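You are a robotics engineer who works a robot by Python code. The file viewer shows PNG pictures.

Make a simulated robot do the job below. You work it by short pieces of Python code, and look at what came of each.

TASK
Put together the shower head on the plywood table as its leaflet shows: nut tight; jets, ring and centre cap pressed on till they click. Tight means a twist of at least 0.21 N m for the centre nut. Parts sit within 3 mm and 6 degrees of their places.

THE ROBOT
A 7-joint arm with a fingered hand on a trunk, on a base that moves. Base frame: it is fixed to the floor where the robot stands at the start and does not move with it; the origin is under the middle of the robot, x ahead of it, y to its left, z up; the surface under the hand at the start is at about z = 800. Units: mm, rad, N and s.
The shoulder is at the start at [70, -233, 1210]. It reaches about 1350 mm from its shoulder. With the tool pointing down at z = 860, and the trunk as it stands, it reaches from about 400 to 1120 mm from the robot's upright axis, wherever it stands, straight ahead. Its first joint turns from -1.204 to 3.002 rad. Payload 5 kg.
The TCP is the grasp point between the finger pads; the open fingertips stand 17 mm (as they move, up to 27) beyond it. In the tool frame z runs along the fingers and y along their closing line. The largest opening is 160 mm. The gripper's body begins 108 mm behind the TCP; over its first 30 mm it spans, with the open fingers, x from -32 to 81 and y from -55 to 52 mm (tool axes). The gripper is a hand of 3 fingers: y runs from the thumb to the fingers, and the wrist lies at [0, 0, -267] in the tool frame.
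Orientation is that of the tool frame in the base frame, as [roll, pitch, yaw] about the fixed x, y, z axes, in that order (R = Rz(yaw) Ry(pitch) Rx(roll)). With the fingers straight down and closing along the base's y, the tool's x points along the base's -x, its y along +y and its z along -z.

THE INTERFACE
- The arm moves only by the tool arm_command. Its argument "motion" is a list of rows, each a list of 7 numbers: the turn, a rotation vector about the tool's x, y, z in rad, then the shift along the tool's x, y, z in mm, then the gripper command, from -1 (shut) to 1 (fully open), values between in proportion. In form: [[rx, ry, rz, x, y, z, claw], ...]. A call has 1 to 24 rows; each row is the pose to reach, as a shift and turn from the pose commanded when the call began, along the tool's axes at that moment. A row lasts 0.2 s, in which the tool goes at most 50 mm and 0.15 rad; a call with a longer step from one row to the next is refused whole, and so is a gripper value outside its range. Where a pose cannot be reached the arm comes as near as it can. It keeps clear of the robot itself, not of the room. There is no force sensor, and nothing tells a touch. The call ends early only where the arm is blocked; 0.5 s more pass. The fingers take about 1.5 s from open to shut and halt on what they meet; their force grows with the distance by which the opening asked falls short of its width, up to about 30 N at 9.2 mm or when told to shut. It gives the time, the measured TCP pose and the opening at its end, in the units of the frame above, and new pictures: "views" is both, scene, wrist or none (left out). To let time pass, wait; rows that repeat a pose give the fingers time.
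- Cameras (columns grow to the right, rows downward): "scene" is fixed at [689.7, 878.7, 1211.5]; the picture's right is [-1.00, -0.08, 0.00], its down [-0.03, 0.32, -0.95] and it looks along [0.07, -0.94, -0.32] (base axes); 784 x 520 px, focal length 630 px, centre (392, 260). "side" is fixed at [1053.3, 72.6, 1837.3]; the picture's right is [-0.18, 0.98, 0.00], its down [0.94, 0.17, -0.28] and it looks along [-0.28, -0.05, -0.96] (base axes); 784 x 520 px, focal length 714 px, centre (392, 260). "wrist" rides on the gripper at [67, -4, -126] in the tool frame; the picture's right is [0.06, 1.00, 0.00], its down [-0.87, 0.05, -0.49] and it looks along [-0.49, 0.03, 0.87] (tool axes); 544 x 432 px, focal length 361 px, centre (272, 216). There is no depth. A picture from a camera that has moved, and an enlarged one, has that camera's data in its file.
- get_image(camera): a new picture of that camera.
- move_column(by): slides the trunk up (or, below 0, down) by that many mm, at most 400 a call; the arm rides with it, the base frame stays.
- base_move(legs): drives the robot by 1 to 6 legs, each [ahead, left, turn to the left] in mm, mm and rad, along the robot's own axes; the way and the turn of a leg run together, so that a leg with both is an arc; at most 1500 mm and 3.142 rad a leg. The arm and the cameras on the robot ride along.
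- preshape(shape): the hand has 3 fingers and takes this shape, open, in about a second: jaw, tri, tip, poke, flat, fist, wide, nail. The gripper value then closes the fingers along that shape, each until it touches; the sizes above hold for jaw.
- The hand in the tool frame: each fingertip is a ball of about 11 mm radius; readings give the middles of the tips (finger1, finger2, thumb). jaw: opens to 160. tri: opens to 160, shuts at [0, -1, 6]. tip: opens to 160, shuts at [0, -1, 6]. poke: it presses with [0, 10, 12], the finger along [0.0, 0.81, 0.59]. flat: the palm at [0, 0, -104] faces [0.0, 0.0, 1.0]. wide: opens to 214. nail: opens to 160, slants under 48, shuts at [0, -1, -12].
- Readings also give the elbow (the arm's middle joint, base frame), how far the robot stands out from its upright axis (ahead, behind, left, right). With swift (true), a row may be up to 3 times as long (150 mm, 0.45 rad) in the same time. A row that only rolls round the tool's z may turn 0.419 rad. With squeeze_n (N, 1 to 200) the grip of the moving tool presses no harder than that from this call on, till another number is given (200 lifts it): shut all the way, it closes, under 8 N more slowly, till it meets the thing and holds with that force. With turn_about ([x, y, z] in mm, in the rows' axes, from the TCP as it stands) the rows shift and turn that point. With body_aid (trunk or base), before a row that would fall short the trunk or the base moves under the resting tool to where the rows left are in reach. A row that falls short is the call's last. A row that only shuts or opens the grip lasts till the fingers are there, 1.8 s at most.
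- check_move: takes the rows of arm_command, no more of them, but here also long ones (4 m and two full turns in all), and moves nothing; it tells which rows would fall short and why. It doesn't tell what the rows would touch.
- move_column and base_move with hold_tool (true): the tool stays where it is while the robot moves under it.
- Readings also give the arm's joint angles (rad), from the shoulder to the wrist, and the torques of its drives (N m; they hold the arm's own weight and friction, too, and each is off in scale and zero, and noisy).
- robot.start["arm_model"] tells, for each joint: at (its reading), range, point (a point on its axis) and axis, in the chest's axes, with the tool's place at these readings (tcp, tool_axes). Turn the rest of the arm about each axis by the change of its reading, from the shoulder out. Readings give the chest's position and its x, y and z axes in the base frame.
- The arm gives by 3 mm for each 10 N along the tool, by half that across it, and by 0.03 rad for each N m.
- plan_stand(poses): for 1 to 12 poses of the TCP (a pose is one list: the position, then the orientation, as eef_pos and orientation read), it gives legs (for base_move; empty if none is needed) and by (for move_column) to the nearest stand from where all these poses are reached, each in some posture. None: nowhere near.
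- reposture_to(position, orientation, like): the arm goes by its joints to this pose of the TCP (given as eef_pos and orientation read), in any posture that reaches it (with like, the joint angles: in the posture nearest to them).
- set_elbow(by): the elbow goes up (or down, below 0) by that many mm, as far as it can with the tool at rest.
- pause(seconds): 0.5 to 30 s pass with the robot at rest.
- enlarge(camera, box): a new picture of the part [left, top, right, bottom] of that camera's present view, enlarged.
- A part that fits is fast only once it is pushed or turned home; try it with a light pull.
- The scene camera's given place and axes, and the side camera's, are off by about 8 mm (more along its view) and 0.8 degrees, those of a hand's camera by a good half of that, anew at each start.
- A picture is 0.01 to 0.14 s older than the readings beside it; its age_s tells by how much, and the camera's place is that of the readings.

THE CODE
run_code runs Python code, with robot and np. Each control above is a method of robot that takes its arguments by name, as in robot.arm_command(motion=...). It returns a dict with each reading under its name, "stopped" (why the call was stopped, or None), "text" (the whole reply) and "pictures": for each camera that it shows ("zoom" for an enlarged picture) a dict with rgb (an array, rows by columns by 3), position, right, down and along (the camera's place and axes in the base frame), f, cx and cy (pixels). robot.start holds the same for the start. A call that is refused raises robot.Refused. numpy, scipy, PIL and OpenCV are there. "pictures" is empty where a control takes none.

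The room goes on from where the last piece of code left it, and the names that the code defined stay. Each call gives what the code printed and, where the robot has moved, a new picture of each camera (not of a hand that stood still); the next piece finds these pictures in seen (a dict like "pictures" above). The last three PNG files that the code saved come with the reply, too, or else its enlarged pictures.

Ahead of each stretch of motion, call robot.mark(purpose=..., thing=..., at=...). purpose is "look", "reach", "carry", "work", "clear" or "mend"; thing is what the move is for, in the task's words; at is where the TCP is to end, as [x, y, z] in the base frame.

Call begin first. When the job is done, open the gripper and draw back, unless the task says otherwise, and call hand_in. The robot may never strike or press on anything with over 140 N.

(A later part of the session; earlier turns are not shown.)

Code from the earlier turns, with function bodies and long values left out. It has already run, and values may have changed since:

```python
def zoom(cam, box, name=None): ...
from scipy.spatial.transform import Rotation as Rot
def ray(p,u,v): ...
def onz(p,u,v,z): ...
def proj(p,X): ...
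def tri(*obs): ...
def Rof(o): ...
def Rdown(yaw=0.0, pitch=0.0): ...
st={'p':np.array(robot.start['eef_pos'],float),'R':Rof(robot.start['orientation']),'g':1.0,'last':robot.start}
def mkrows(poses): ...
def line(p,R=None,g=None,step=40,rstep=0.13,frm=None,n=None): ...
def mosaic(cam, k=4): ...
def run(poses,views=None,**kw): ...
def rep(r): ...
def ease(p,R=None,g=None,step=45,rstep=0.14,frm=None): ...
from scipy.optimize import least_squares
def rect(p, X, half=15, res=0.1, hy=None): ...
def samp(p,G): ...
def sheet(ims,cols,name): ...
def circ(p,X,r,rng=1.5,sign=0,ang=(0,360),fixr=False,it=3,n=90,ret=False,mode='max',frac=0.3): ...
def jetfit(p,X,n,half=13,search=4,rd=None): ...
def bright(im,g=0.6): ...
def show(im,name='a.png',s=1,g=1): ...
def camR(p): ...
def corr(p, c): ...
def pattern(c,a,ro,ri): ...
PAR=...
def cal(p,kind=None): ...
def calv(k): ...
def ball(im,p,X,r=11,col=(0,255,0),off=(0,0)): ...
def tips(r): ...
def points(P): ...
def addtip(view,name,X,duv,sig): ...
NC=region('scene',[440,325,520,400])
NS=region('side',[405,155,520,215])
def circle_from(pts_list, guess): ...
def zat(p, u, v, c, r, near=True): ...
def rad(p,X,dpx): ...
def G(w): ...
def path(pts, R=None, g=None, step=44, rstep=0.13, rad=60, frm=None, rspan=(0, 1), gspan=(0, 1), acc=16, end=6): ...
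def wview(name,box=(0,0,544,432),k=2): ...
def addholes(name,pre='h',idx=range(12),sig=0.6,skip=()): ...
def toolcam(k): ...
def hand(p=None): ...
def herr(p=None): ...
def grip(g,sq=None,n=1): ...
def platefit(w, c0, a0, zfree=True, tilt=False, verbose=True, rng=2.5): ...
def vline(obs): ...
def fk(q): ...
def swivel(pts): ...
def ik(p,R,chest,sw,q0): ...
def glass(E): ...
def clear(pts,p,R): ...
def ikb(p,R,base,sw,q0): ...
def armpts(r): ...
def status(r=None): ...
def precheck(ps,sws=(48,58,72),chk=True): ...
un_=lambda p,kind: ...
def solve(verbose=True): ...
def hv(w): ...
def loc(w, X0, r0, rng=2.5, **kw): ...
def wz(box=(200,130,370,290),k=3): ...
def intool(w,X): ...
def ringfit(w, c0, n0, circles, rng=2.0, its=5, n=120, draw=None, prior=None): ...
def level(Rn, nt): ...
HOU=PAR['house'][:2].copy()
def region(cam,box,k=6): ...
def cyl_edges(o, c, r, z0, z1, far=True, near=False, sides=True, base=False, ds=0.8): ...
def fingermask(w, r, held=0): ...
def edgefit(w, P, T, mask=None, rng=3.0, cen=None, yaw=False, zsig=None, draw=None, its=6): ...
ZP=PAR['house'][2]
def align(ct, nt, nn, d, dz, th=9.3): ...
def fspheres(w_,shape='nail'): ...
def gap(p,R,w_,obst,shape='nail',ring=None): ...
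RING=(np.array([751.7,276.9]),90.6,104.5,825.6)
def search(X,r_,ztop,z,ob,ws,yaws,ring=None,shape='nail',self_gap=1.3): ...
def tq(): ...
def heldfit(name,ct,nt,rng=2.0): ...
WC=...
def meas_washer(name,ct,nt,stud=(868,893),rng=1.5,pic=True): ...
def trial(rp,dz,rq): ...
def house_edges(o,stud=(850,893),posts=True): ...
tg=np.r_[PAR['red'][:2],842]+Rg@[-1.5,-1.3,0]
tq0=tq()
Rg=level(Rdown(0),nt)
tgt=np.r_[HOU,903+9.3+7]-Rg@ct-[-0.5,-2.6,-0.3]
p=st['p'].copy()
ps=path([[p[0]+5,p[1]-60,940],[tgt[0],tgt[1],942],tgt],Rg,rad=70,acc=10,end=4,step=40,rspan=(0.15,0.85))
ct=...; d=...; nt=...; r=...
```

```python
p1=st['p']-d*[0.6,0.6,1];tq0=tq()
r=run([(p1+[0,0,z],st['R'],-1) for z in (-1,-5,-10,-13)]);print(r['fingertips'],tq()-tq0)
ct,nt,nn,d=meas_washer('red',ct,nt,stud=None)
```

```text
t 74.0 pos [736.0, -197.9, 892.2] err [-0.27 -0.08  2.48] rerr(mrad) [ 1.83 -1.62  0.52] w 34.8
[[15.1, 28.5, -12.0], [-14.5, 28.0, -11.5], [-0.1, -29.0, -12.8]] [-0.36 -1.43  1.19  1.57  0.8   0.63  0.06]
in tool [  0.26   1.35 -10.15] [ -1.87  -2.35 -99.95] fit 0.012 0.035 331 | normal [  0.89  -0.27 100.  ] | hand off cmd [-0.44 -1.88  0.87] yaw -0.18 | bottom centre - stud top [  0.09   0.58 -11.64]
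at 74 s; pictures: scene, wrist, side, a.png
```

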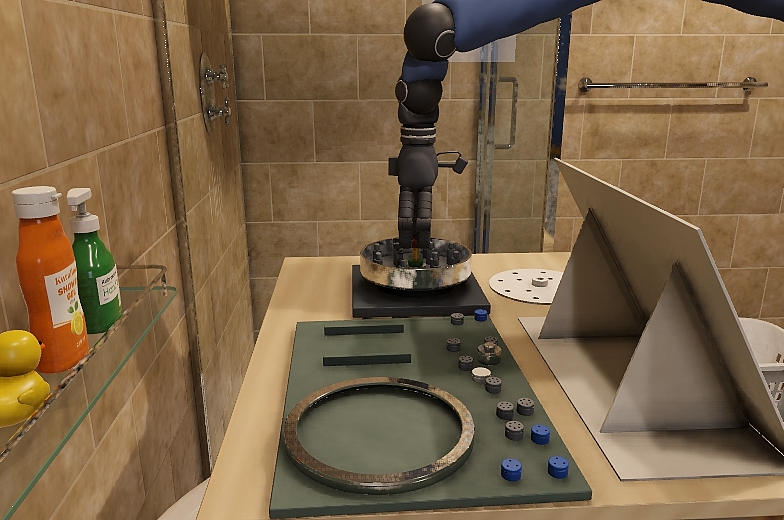

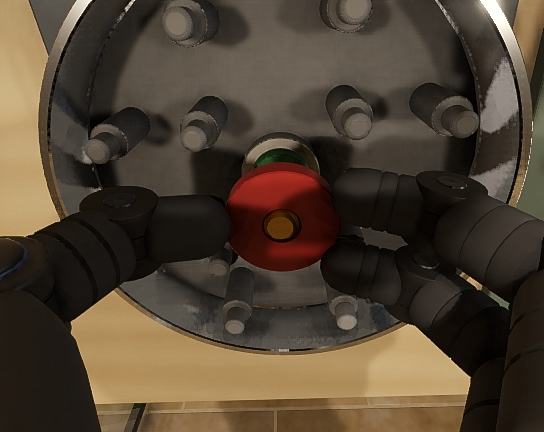

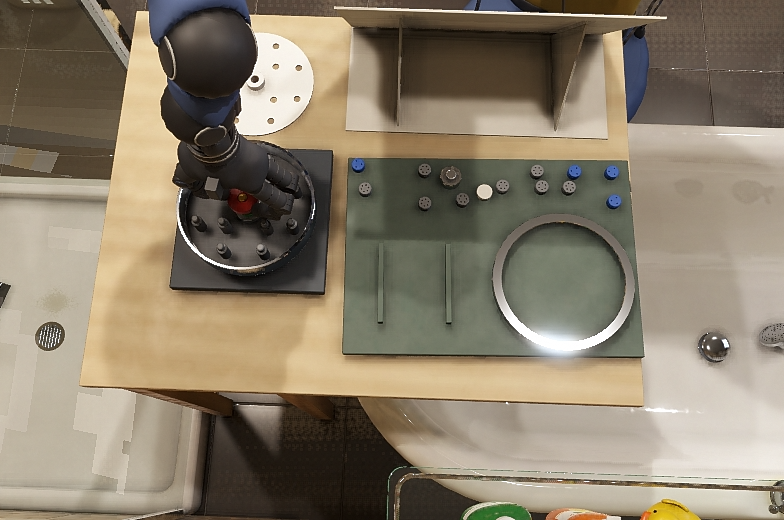

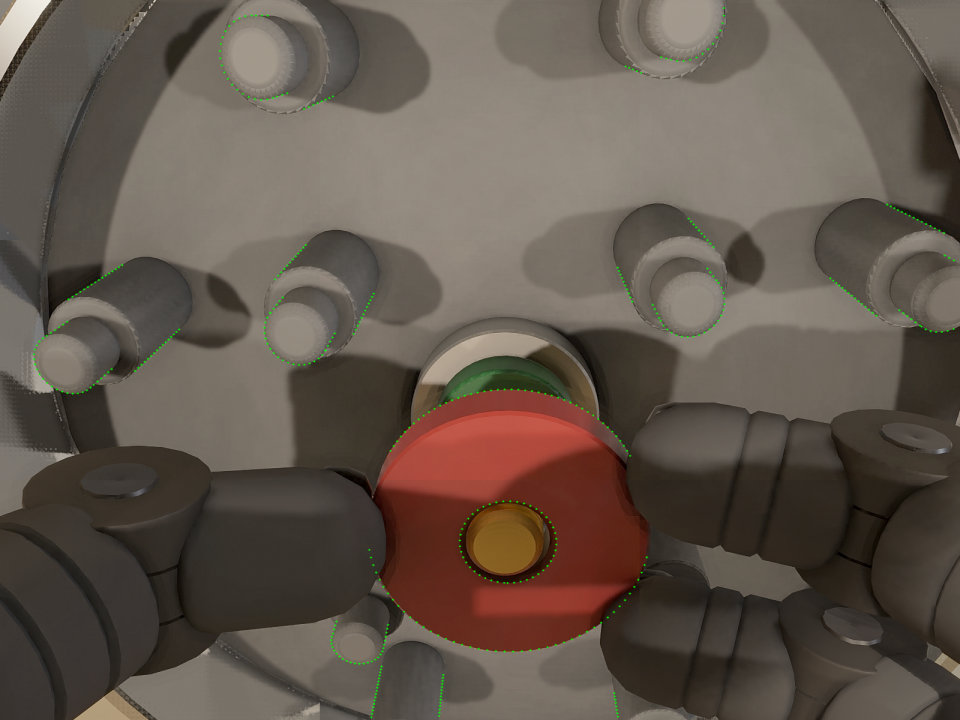

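```python
robot.mark(purpose='clear',thing='red washer',at=(st['p']+[0,0,40]).tolist())
r=grip(G(47.5))
Rg=Rdown(np.degrees(PAR['plate2'][3]/1000));tg=np.r_[PAR['plate2'][:2],838]+Rg@[0,-2.5,0]
p=st['p'].copy()
ps=path([[p[0],p[1],945],[tg[0],tg[1],925],tg],Rg,G(38),rad=70,acc=14,end=5,rspan=(0.1,0.85),gspan=(0.3,0.8))
if precheck(ps):
    robot.mark(purpose='reach',thing='face plate',at=[tg[0],tg[1],804])
    r=run(ps);status();print(r['fingertips'])
    w=cal(region('wrist',(60,0,480,320),3));h,R=hv(w)
    q=platefit(w,PAR['plate2'][:3],PAR['plate2'][3],rng=3.5);d=intool(w,q[:3]);print('in tool',d,'hand yaw',Rot.from_matrix(R@Rdown(0).T).as_rotvec()*1000)
    A=cal(region('side',[180,150,310,260]));c=circ(A,np.r_[HOU,874.5],21.8,2,ang=(20,200));print('red',c,HOU)
    B=cal(region('scene',[370,225,465,285],6))
    sheet([bright(A['rgb'],0.6),bright(B['rgb'],0.7)],2,'a.png')
```

```text
t 75.1 pos [736.7, -198.6, 891.1] err [ 0.43 -0.78  1.38] rerr(mrad) [ 1.84 -1.62  2.52] w 47.9
11 rows; min clear glass/board [[153.0, 61.0], [136.0, 61.0], [114.0, 61.0]] every row is in reach
t 77.7 pos [503.9, -254.2, 838.7] err [-0.13  0.29  0.7 ] rerr(mrad) [ 2.56  0.43 -2.4 ] w 38.2
swivel 67 elbow [155.3, -449.4, 1352.3] clear glass 135 board 72 q [2.061, 0.953, -2.272, 1.979, -1.199, 0.138, 0.545]
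[[14.8, 28.4, -12.2], [-15.0, 29.2, -11.9], [0.7, -31.4, -13.7]]
plate [ 502.84 -251.81  805.8   165.48   -0.     -0.  ] holes [1, 2, 4, 5, 7, 8, 9, 10] res 0.23
in tool [-1.25  3.21 33.99] hand yaw [ -0.69   1.48 163.28]
red (array([ 735.34, -198.06,  874.5 ]), np.float64(21.47411373507574), 0.03324637973600275) [ 735.3  -198.69]
at 78 s; pictures: scene, wrist, side, a.png
```

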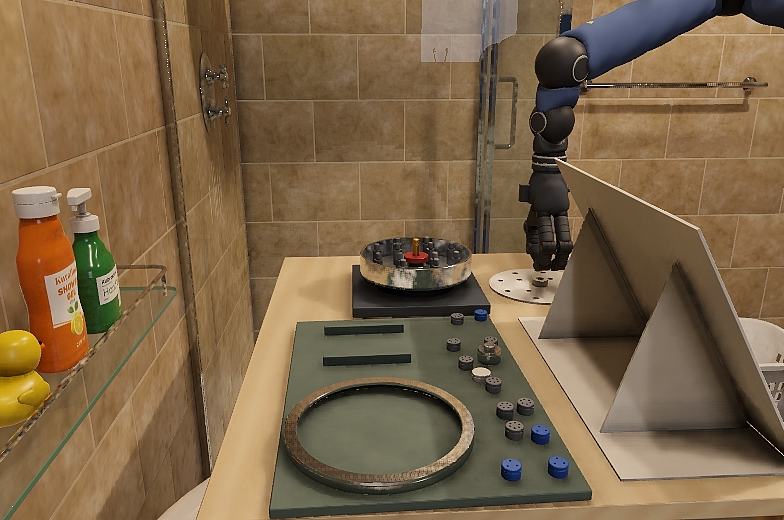

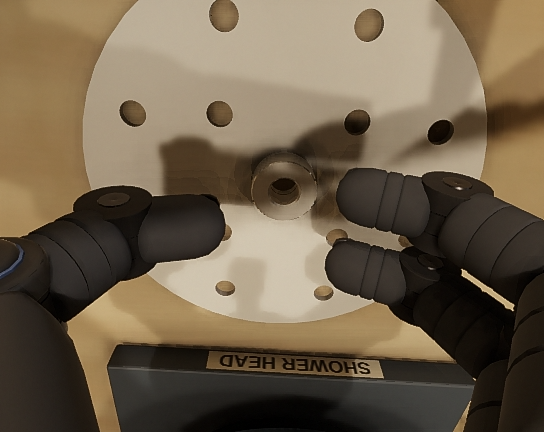

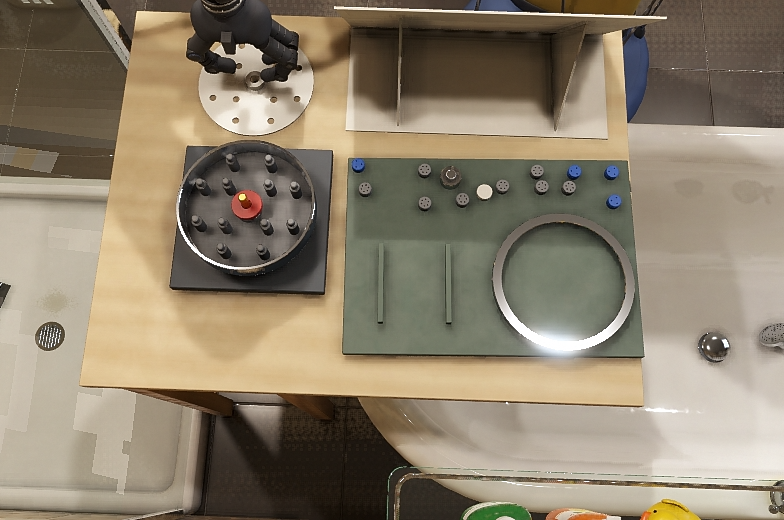

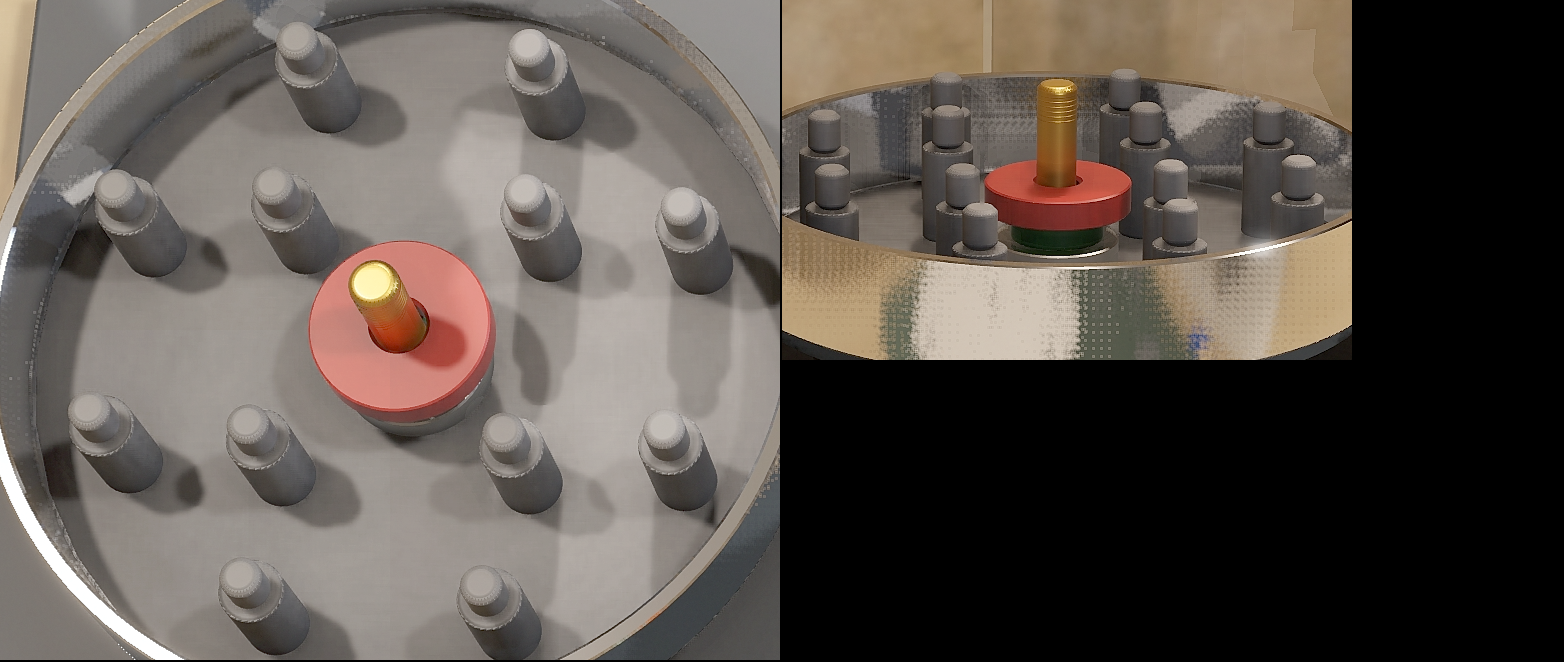

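```python
tq0=tq()
p=st['p']+st['R']@(d-[0,2.2,-2.8])
r=run(path([p],acc=12,end=3));print(r['fingertips'],tq()-tq0)
def plate_in_hand(ct,a):
    w=cal(region('wrist',(40,0,500,340),3));h,R=hv(w)
    q=platefit(w,h+R@ct,a,rng=2.5,tilt=True);d=intool(w,q[:3]);print('in tool',d);show(w,'a.png',0.4,0.7);return w,q,d
w,q,d=plate_in_hand(np.array([0,2.2,-1.5]),165.5)
if abs(d[2]+1.8)<1.2:
    r=grip(-1,12);print(r['fingertips'],tq()-tq0)
    robot.mark(purpose='carry',thing='face plate',at=[735,-199,912])
    p=st['p'].copy()
    r=run([(p+[0,0,z],st['R'],-1) for z in (4,11,20,30)]);print(r['fingertips'],tq()-tq0)
    w,q,d=plate_in_hand(np.array([0,2.2,-1.0]),165.5)
```

```text
t 78.9 pos [503.5, -253.4, 803.8] err [-1.59 -0.11  2.59] rerr(mrad) [ 2.72 -0.56 -2.4 ] w 38.1
[[14.8, 28.4, -12.2], [-15.0, 29.2, -11.9], [0.7, -31.4, -13.7]] [ 0.93  3.54 -2.54 -0.11  0.22 -0.07 -0.04]
plate [ 503.8  -252.04  804.8   165.72    0.06   -0.56] holes [1, 2, 7, 8, 9, 11] res 0.05
in tool [ 0.16  2.23 -2.11]
t 79.6 pos [503.7, -253.3, 803.4] err [-1.39 -0.01  2.19] rerr(mrad) [ 2.72 -0.56 -2.4 ] w 27.6
[[15.7, 21.7, -12.7], [-14.7, 21.9, -11.9], [0.5, -25.5, -13.1]] [ 0.9   2.58 -1.53 -0.73  0.18 -0.13 -0.12]
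t 80.9 pos [503.6, -253.2, 832.1] err [-1.49  0.09  0.89] rerr(mrad) [ 2.72 -0.56 -2.4 ] w 20.0
[[15.6, 20.1, -11.5], [-15.2, 19.5, -12.3], [0.5, -22.9, -13.7]] [ 0.2   1.27  1.49  0.08  0.    0.12 -0.25]
plate [ 502.37 -252.13  834.46  164.02  -29.71  -12.15] holes [1, 2, 7, 8, 9, 11] res 0.19
in tool [ 0.44  1.28 -1.96]
at 81 s; pictures: scene, wrist, side, a.png
```

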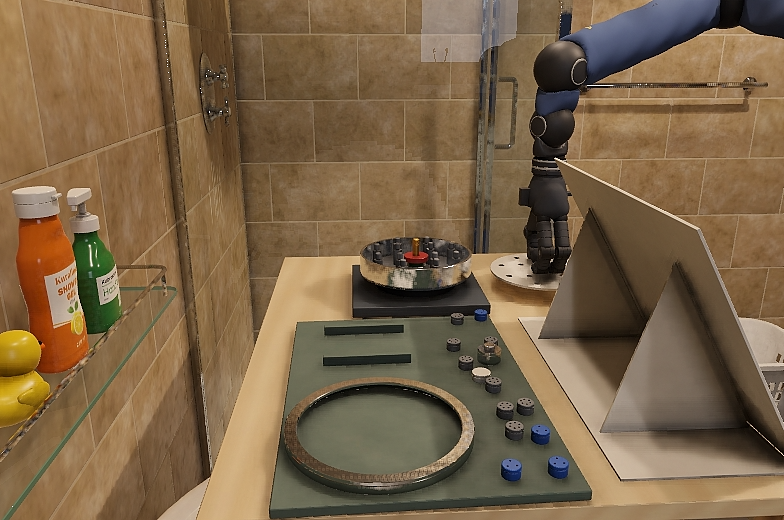

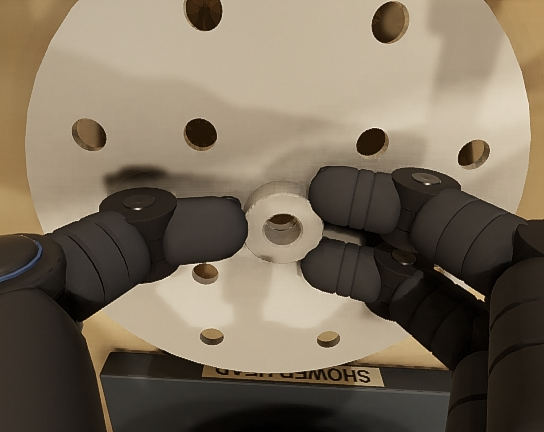

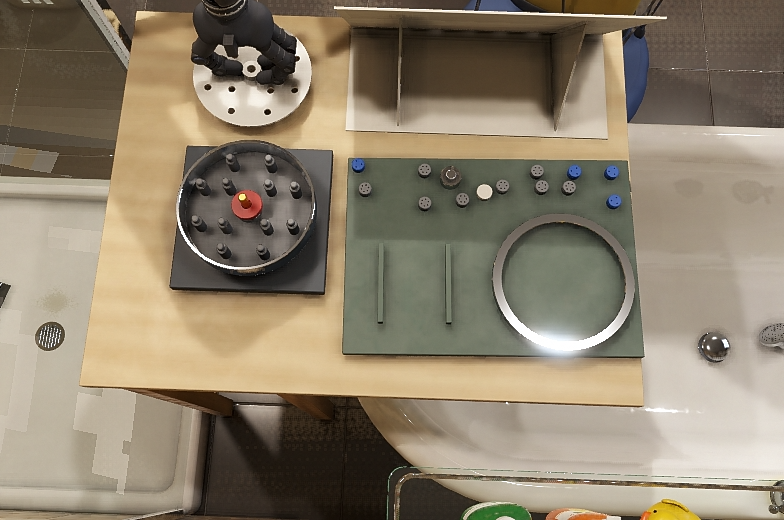

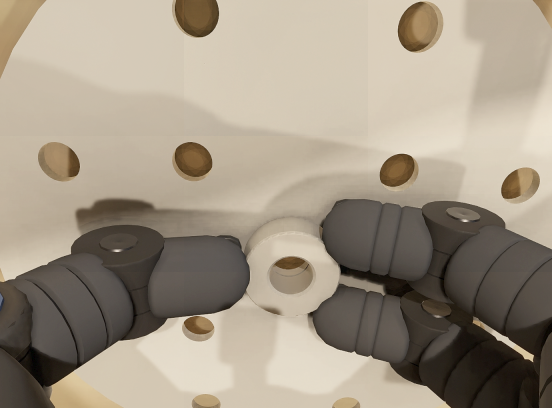

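```python
def plateR(q): return Rot.from_rotvec([q[4]/1000,q[5]/1000,0]).as_matrix()@Rot.from_euler('z',q[3]/1000).as_matrix()
RH=Rot.from_euler('z',(PAR['house'][3]-1)/1000).as_matrix()
Rg=RH@plateR(q).T@st['R'];ct=d.copy()
tgt=np.r_[HOU,903+3+7]-Rg@ct-[-0.6,-2.6,-0.8]
p=st['p'].copy()
ps=path([[p[0],p[1],945],[tgt[0],tgt[1],945],tgt],Rg,rad=55,acc=9,end=4,step=34,rspan=(0.15,0.85))
print(np.array([x[0] for x in ps]).round(0).tolist())
def plate_multi(q0,views,rng=3.0,tq_=None):
    q=np.array(q0,float);ob=[]
    pts=lambda q:pattern([0,0,0],0,*PAR['rad'])@plateR(q).T+q[:3]
    for it in range(2):
        ob=[]
        for k,v in enumerate(views):
            H,Wd=v['rgb'].shape[:2]
            for i,X0 in enumerate(pts(q)):
                u=proj(v,X0)
                if not(30<u[0]<Wd-30 and 20<u[1]<H-20): continue
                X,r_,e=circ(v,X0,5.7,rng if it==0 else 1.2,sign=1,mode='outer',frac=0.3,it=4)
                if e<0.13 and abs(r_-5.68)<0.25: ob.append((k,i,proj(v,X)))
        f=lambda x:np.r_[np.concatenate([proj(views[k],pts(x)[i])-u for k,i,u in ob]),(x[3:]-q0[3:])/3,(x[:3]-q0[:3])/10]
        o=least_squares(f,q,loss='soft_l1',f_scale=0.5);q=o.x
    print('multi',q,[(k,i) for k,i,u in ob],'res',np.abs(o.fun[:-6]).max().round(2));return q
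if precheck(ps):
    r=run(ps);status();print(r['fingertips'])
    w,q,d=plate_in_hand(ct,147);ct=d.copy();h,R=hv(w);print('picture hand - cmd',h-st['p'])
    A=cal(region('side',[165,125,325,275]));B=cal(region('scene',[352,215,480,295]))
    qm=plate_multi(q,[A,B]);print('offset',qm[:2]-HOU)
    sheet([bright(A['rgb'],0.8),bright(B['rgb'],0.8)],2,'a.png')
```

```text
[[505.0, -253.0, 840.0], [505.0, -253.0, 857.0], [505.0, -253.0, 883.0], [509.0, -252.0, 916.0], [530.0, -247.0, 939.0], [561.0, -240.0, 945.0], [593.0, -232.0, 945.0], [625.0, -224.0, 945.0], [657.0, -216.0, 945.0], [689.0, -209.0, 945.0], [718.0, -202.0, 940.0], [734.0, -198.0, 928.0], [736.0, -197.0, 916.0], [736.0, -197.0, 912.0]]
14 rows; min clear glass/board [[154.0, 54.0], [136.0, 54.0], [115.0, 54.0]] every row is in reach
t 84.0 pos [737.0, -196.7, 912.6] err [0.5  0.54 0.8 ] rerr(mrad) [-1.15  2.79 -1.33] w 19.8
swivel 64 elbow [334.4, -327.0, 1371.0] clear glass 122 board 172 q [1.95, 0.572, -2.121, 1.424, -1.278, 0.387, 0.428]
[[15.6, 20.1, -11.5], [-15.2, 19.5, -12.3], [0.5, -22.9, -13.7]]
plate [ 736.57 -196.52  914.7   145.82   -6.56   -1.07] holes [1, 2, 7, 8, 9, 11] res 0.07
in tool [ 0.37  1.18 -1.9 ]
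picture hand - cmd [ 0.59 -0.35  0.96]
multi [ 736.44 -196.79  913.33  146.39   -6.6    -0.6 ] [(0, 2), (0, 3), (0, 4), (0, 5), (0, 6), (0, 10), (1, 0), (1, 1), (1, 2), (1, 3), (1, 4), (1, 5), (1, 6), (1, 9), (1, 11)] res 0.76
offset [1.14 1.9 ]
at 84 s; pictures: scene, wrist, side, a.png
```

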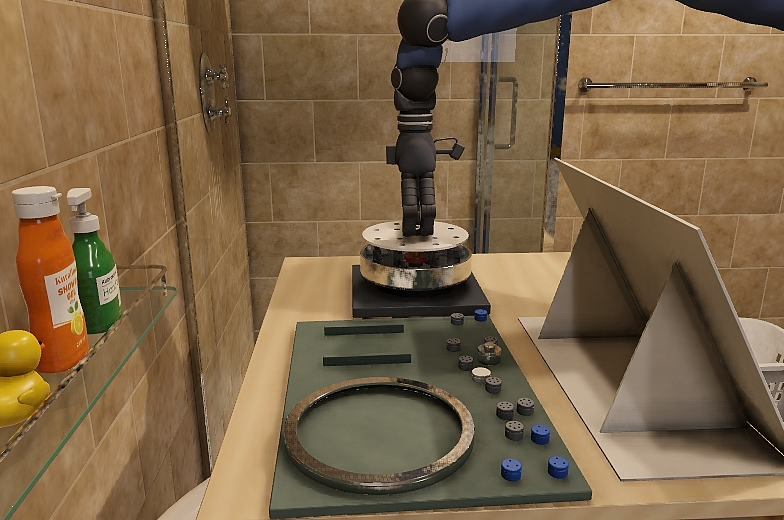

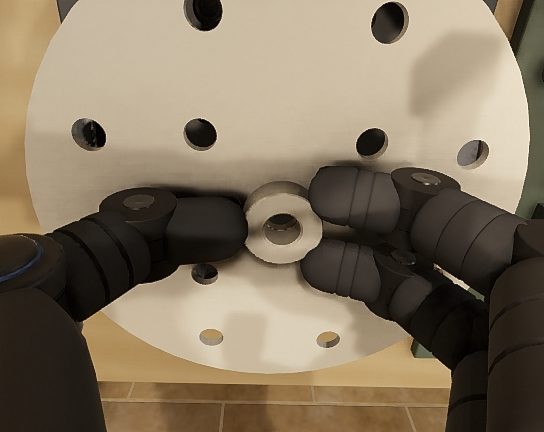

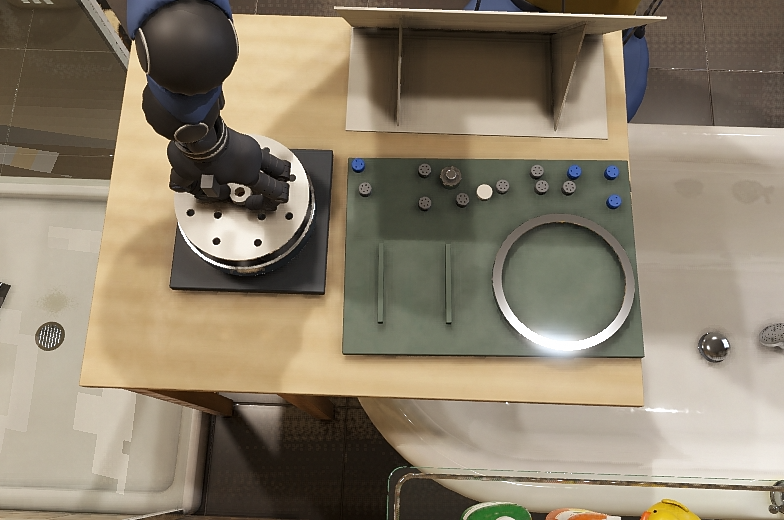

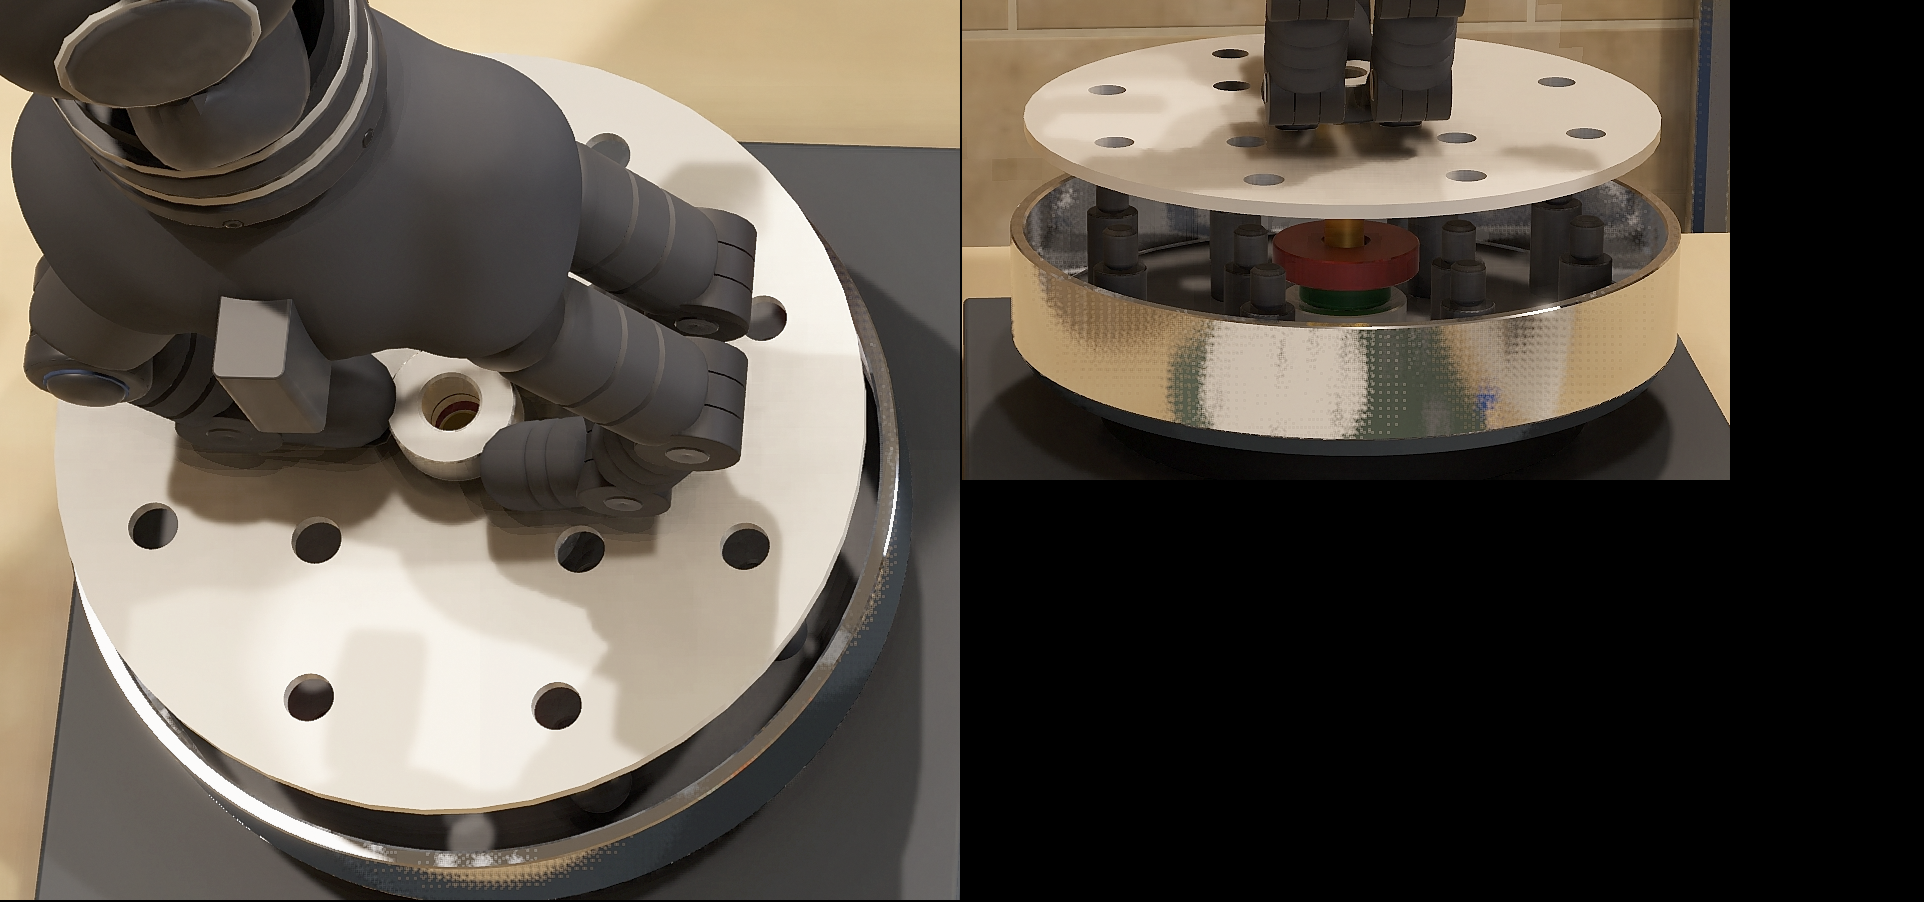

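```python
def plate_step(qm,z,gain=1.0):
    Q=RH@plateR(qm).T;b=st['R']@ct
    return st['p']+b-Q@b+np.r_[(HOU-qm[:2])*gain,z-qm[2]],Q@st['R']
def plate_look(qm,dz):
    A=cal(region('side',[165,145,325,285]));B=cal(region('scene',[352,215,480,295]))
    q0=qm.copy();q0[:2]=HOU;q0[2]=dz;q0[4:]=0
    qm=plate_multi(q0,[A,B],2.0);print('offset',qm[:2]-HOU)
    sheet([bright(A['rgb'],0.8),bright(B['rgb'],0.8)],2,'a.png');return qm
robot.mark(purpose='carry',thing='face plate',at=[735,-198,876])
p1,R1=plate_step(qm,906.8,0.9)
r=run(line(p1,R1,n=2));qm=plate_look(qm,907)
```

```text
t 84.7 pos [735.5, -199.1, 905.3] err [ 0.03 -0.17  0.03] rerr(mrad) [ 2.29  2.68 -0.85] w 19.8
multi [ 735.42 -198.74  906.88  146.49    2.91    0.58] [(0, 1), (0, 2), (0, 3), (0, 4), (0, 5), (0, 6), (0, 10), (0, 11), (1, 0), (1, 1), (1, 2), (1, 3), (1, 4), (1, 5), (1, 6), (1, 9), (1, 10), (1, 11)] res 0.77
offset [ 0.12 -0.04]
at 85 s; pictures: scene, wrist, side, a.png
```

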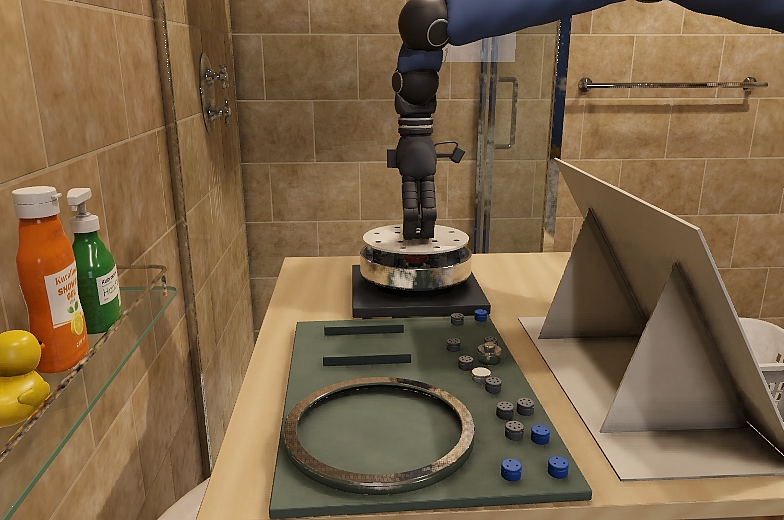

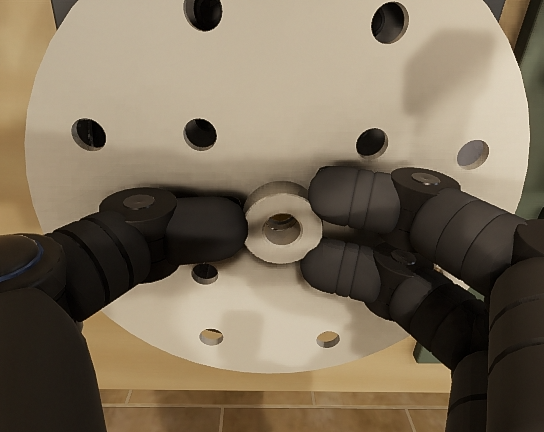

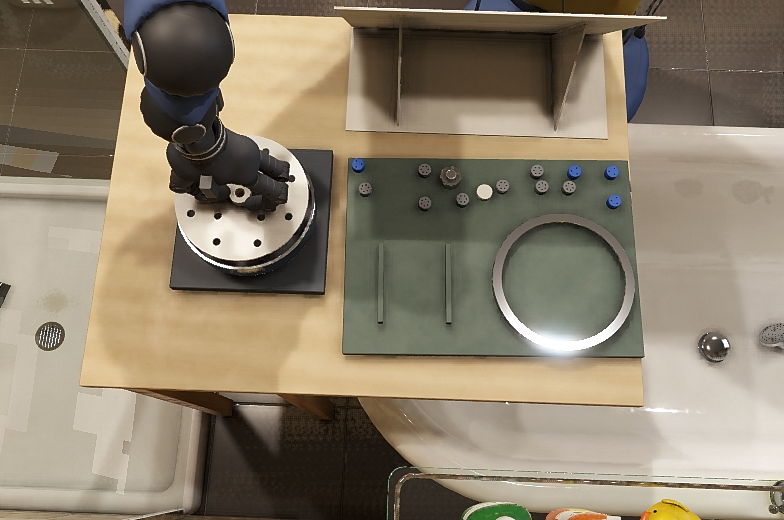

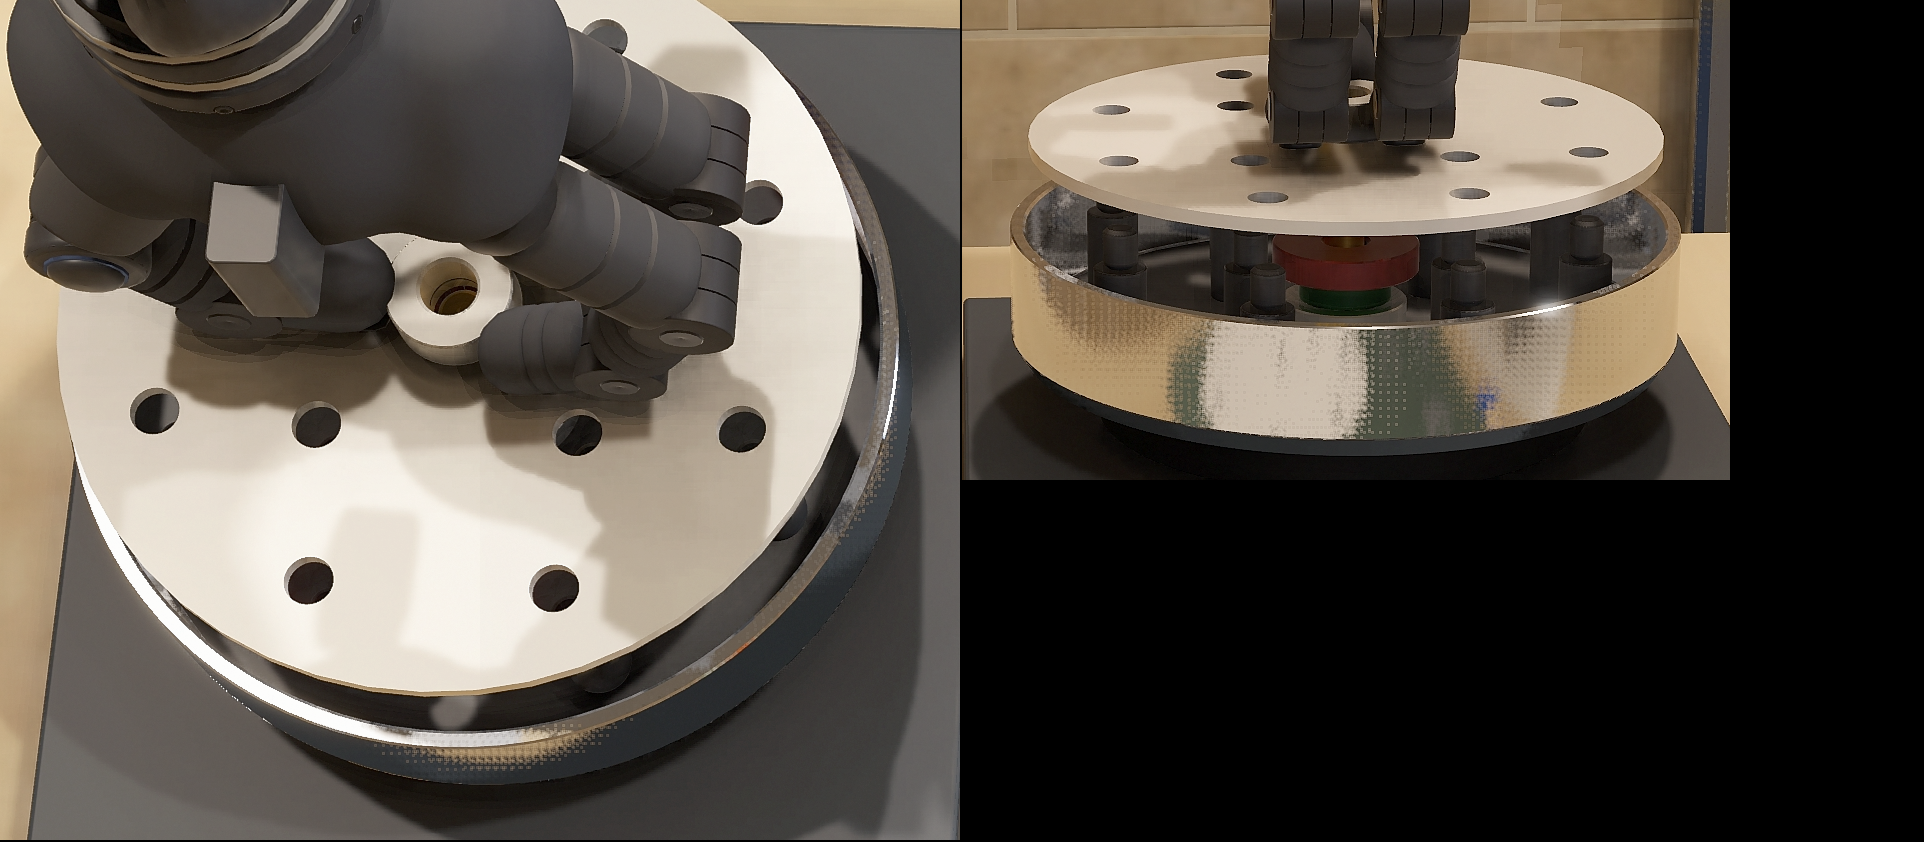

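```python
p1=st['p']+[0,0,885-qm[2]];tq0=tq();p=st['p'].copy()
r=run([(p+(p1-p)*t,st['R'],-1) for t in (0.15,0.4,0.68,0.87,1)]);print(r['fingertips'],tq()-tq0);qm=plate_look(qm,886)
```

```text
t 86.1 pos [734.6, -198.9, 884.1] err [-0.87  0.03  0.71] rerr(mrad) [ 2.29  2.68 -0.85] w 19.8
[[15.1, 18.2, -12.2], [-15.2, 19.5, -12.3], [0.5, -22.9, -13.7]] [-1.3   1.08 -2.22  0.64 -0.21  0.    0.11]
multi [ 734.64 -198.78  885.04  147.69    3.72    1.95] [(0, 1), (0, 2), (0, 3), (0, 4), (0, 5), (0, 6), (0, 10), (0, 11), (1, 0), (1, 1), (1, 2), (1, 3), (1, 4), (1, 5), (1, 6), (1, 9)] res 0.35
offset [-0.65 -0.09]
at 86 s; pictures: scene, wrist, side, a.png
```

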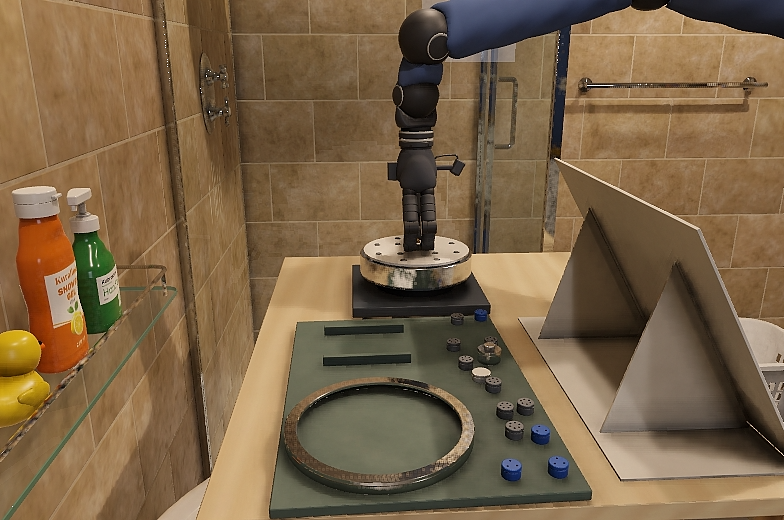

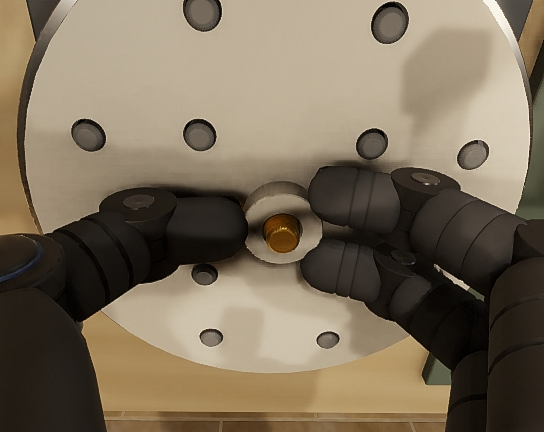

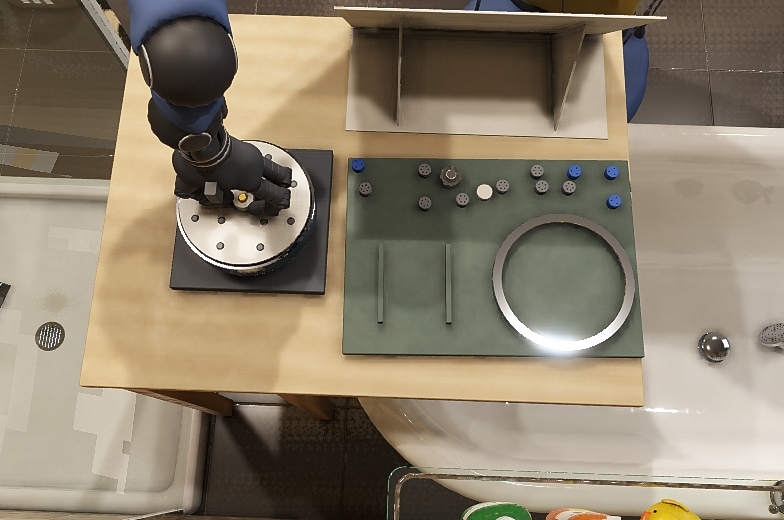

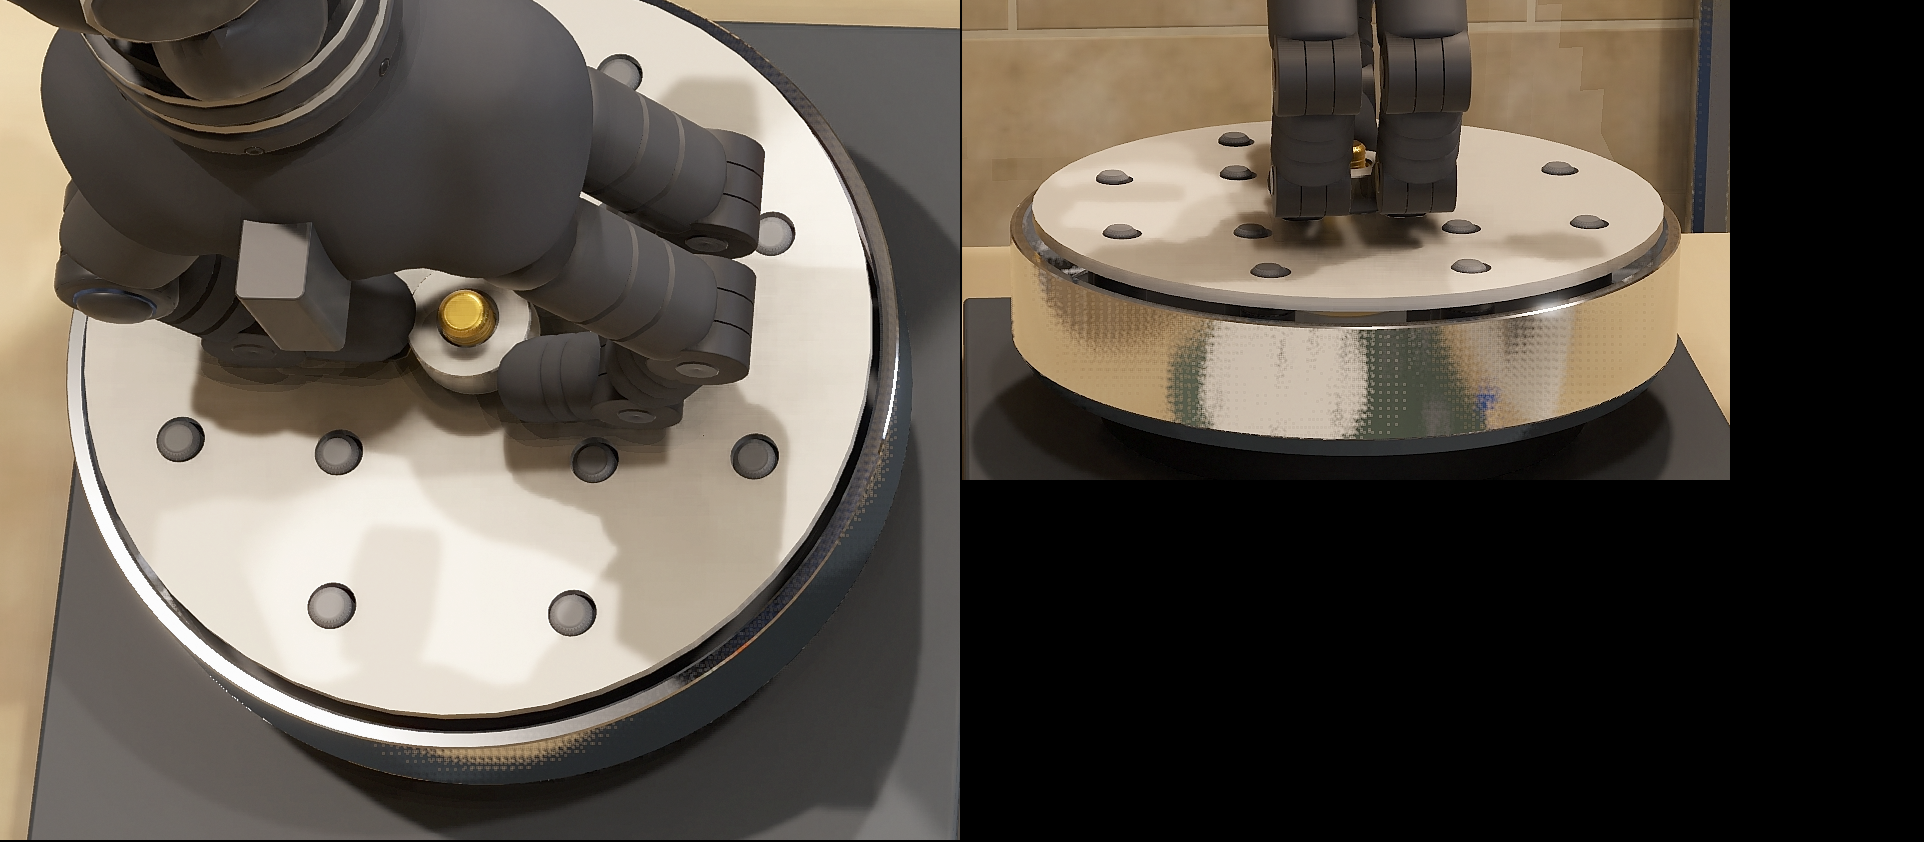

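```python
p=st['p'].copy();p1=p+[0.7,0,876.6-qm[2]]
r=run([(p+(p1-p)*t,st['R'],-1) for t in (0.45,0.8,1)]);print(r['fingertips'],tq()-tq0)
A=cal(region('side',[165,145,325,285]));B=cal(region('scene',[352,215,480,295]))
sheet([bright(A['rgb'],0.8),bright(B['rgb'],0.8)],2,'a.png')
w=cal(region('wrist',(40,0,500,340),3));h,R=hv(w);print('hand',h,'cmd',st['p'])
for z in (877,877.5,878.5):
    print(z,circ(A,np.r_[HOU,z],94.4,1.5,sign=-1,ang=(-60,120)), circ(B,np.r_[HOU,z],94.4,2,sign=-1,ang=(10,170)))
nC,nS=cal(NC),cal(NS)
NUT=tri((nC,594/2,236/2),(nS,555/2,231/2))[0];CAP=tri((nC,495/2,560/2),(nS,955/2,440/2))[0];print(NUT,CAP)
PT=points(PAR);JET={i:PT['j%d'%i].copy() for i in range(12)}
def mat_obst(skip=()):
    ob=[(JET[i],10.1,825) for i in JET if i not in skip]
    if 'cap' not in skip and CAP is not None: ob.append((CAP,12.1,823))
    if 'nut' not in skip and NUT is not None: ob.append((NUT,16.2,830))
    return ob
for z in (812.5,814,815.5):
    print(z,[(y,round(float(gap(np.r_[NUT[:2],z]-Rdown(y)@[0,2,0],Rdown(y),36,mat_obst(['nut']),ring=RING)),1)) for y in range(100,251,10)])
```

```text
t 87.1 pos [735.4, -199.8, 877.9] err [-0.77 -0.87  2.96] rerr(mrad) [ 0.31  2.39 -0.84] w 20.0
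[[15.1, 18.2, -12.2], [-15.2, 19.5, -12.3], [0.5, -22.9, -13.7]] [-2.85  2.15 -4.59  1.19 -0.44 -0.13 -0.04]
hand [ 736.12 -199.44  877.  ] cmd [ 736.17 -198.93  874.94]
877 (array([ 735.07, -199.87,  877.  ]), np.float64(94.26688450439954), 0.043609518478284315) (array([ 732.84, -196.36,  877.  ]), np.float64(93.27579461889188), 0.2721172594141734)
877.5 (array([ 735.23, -199.72,  877.5 ]), np.float64(94.22172965422992), 0.04247813744511575) (array([ 735.81, -199.34,  877.5 ]), np.float64(92.94914152720035), 0.40540932305130895)
878.5 (array([ 735.56, -199.44,  878.5 ]), np.float64(94.12184513446296), 0.03975926818677067) (array([ 735.79, -200.4 ,  878.5 ]), np.float64(94.09895171618759), 0.09796785864656243)
[619.43  87.19 835.71] [632.95 142.17 822.71]
812.5 [(100, -2.9), (110, -8.3), (120, -11.2), (130, -11.2), (140, -9.0), (150, -8.0), (160, -7.5), (170, -5.1), (180, -7.1), (190, -7.5), (200, -8.6), (210, -7.8), (220, -4.5), (230, -2.2), (240, -2.1), (250, -4.2)]
814 [(100, -2.7), (110, -7.5), (120, -9.8), (130, -9.8), (140, -8.6), (150, -7.6), (160, -6.0), (170, -4.1), (180, -5.7), (190, -6.1), (200, -8.1), (210, -7.4), (220, -4.3), (230, -1.1), (240, -0.6), (250, -2.8)]
815.5 [(100, -2.3), (110, -6.7), (120, -8.3), (130, -8.3), (140, -7.5), (150, -6.5), (160, -4.5), (170, -3.0), (180, -4.3), (190, -5.4), (200, -6.9), (210, -6.5), (220, -3.8), (230, 0.1), (240, 0.9), (250, -1.4)]
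at 87 s; pictures: scene, wrist, side, a.png
```

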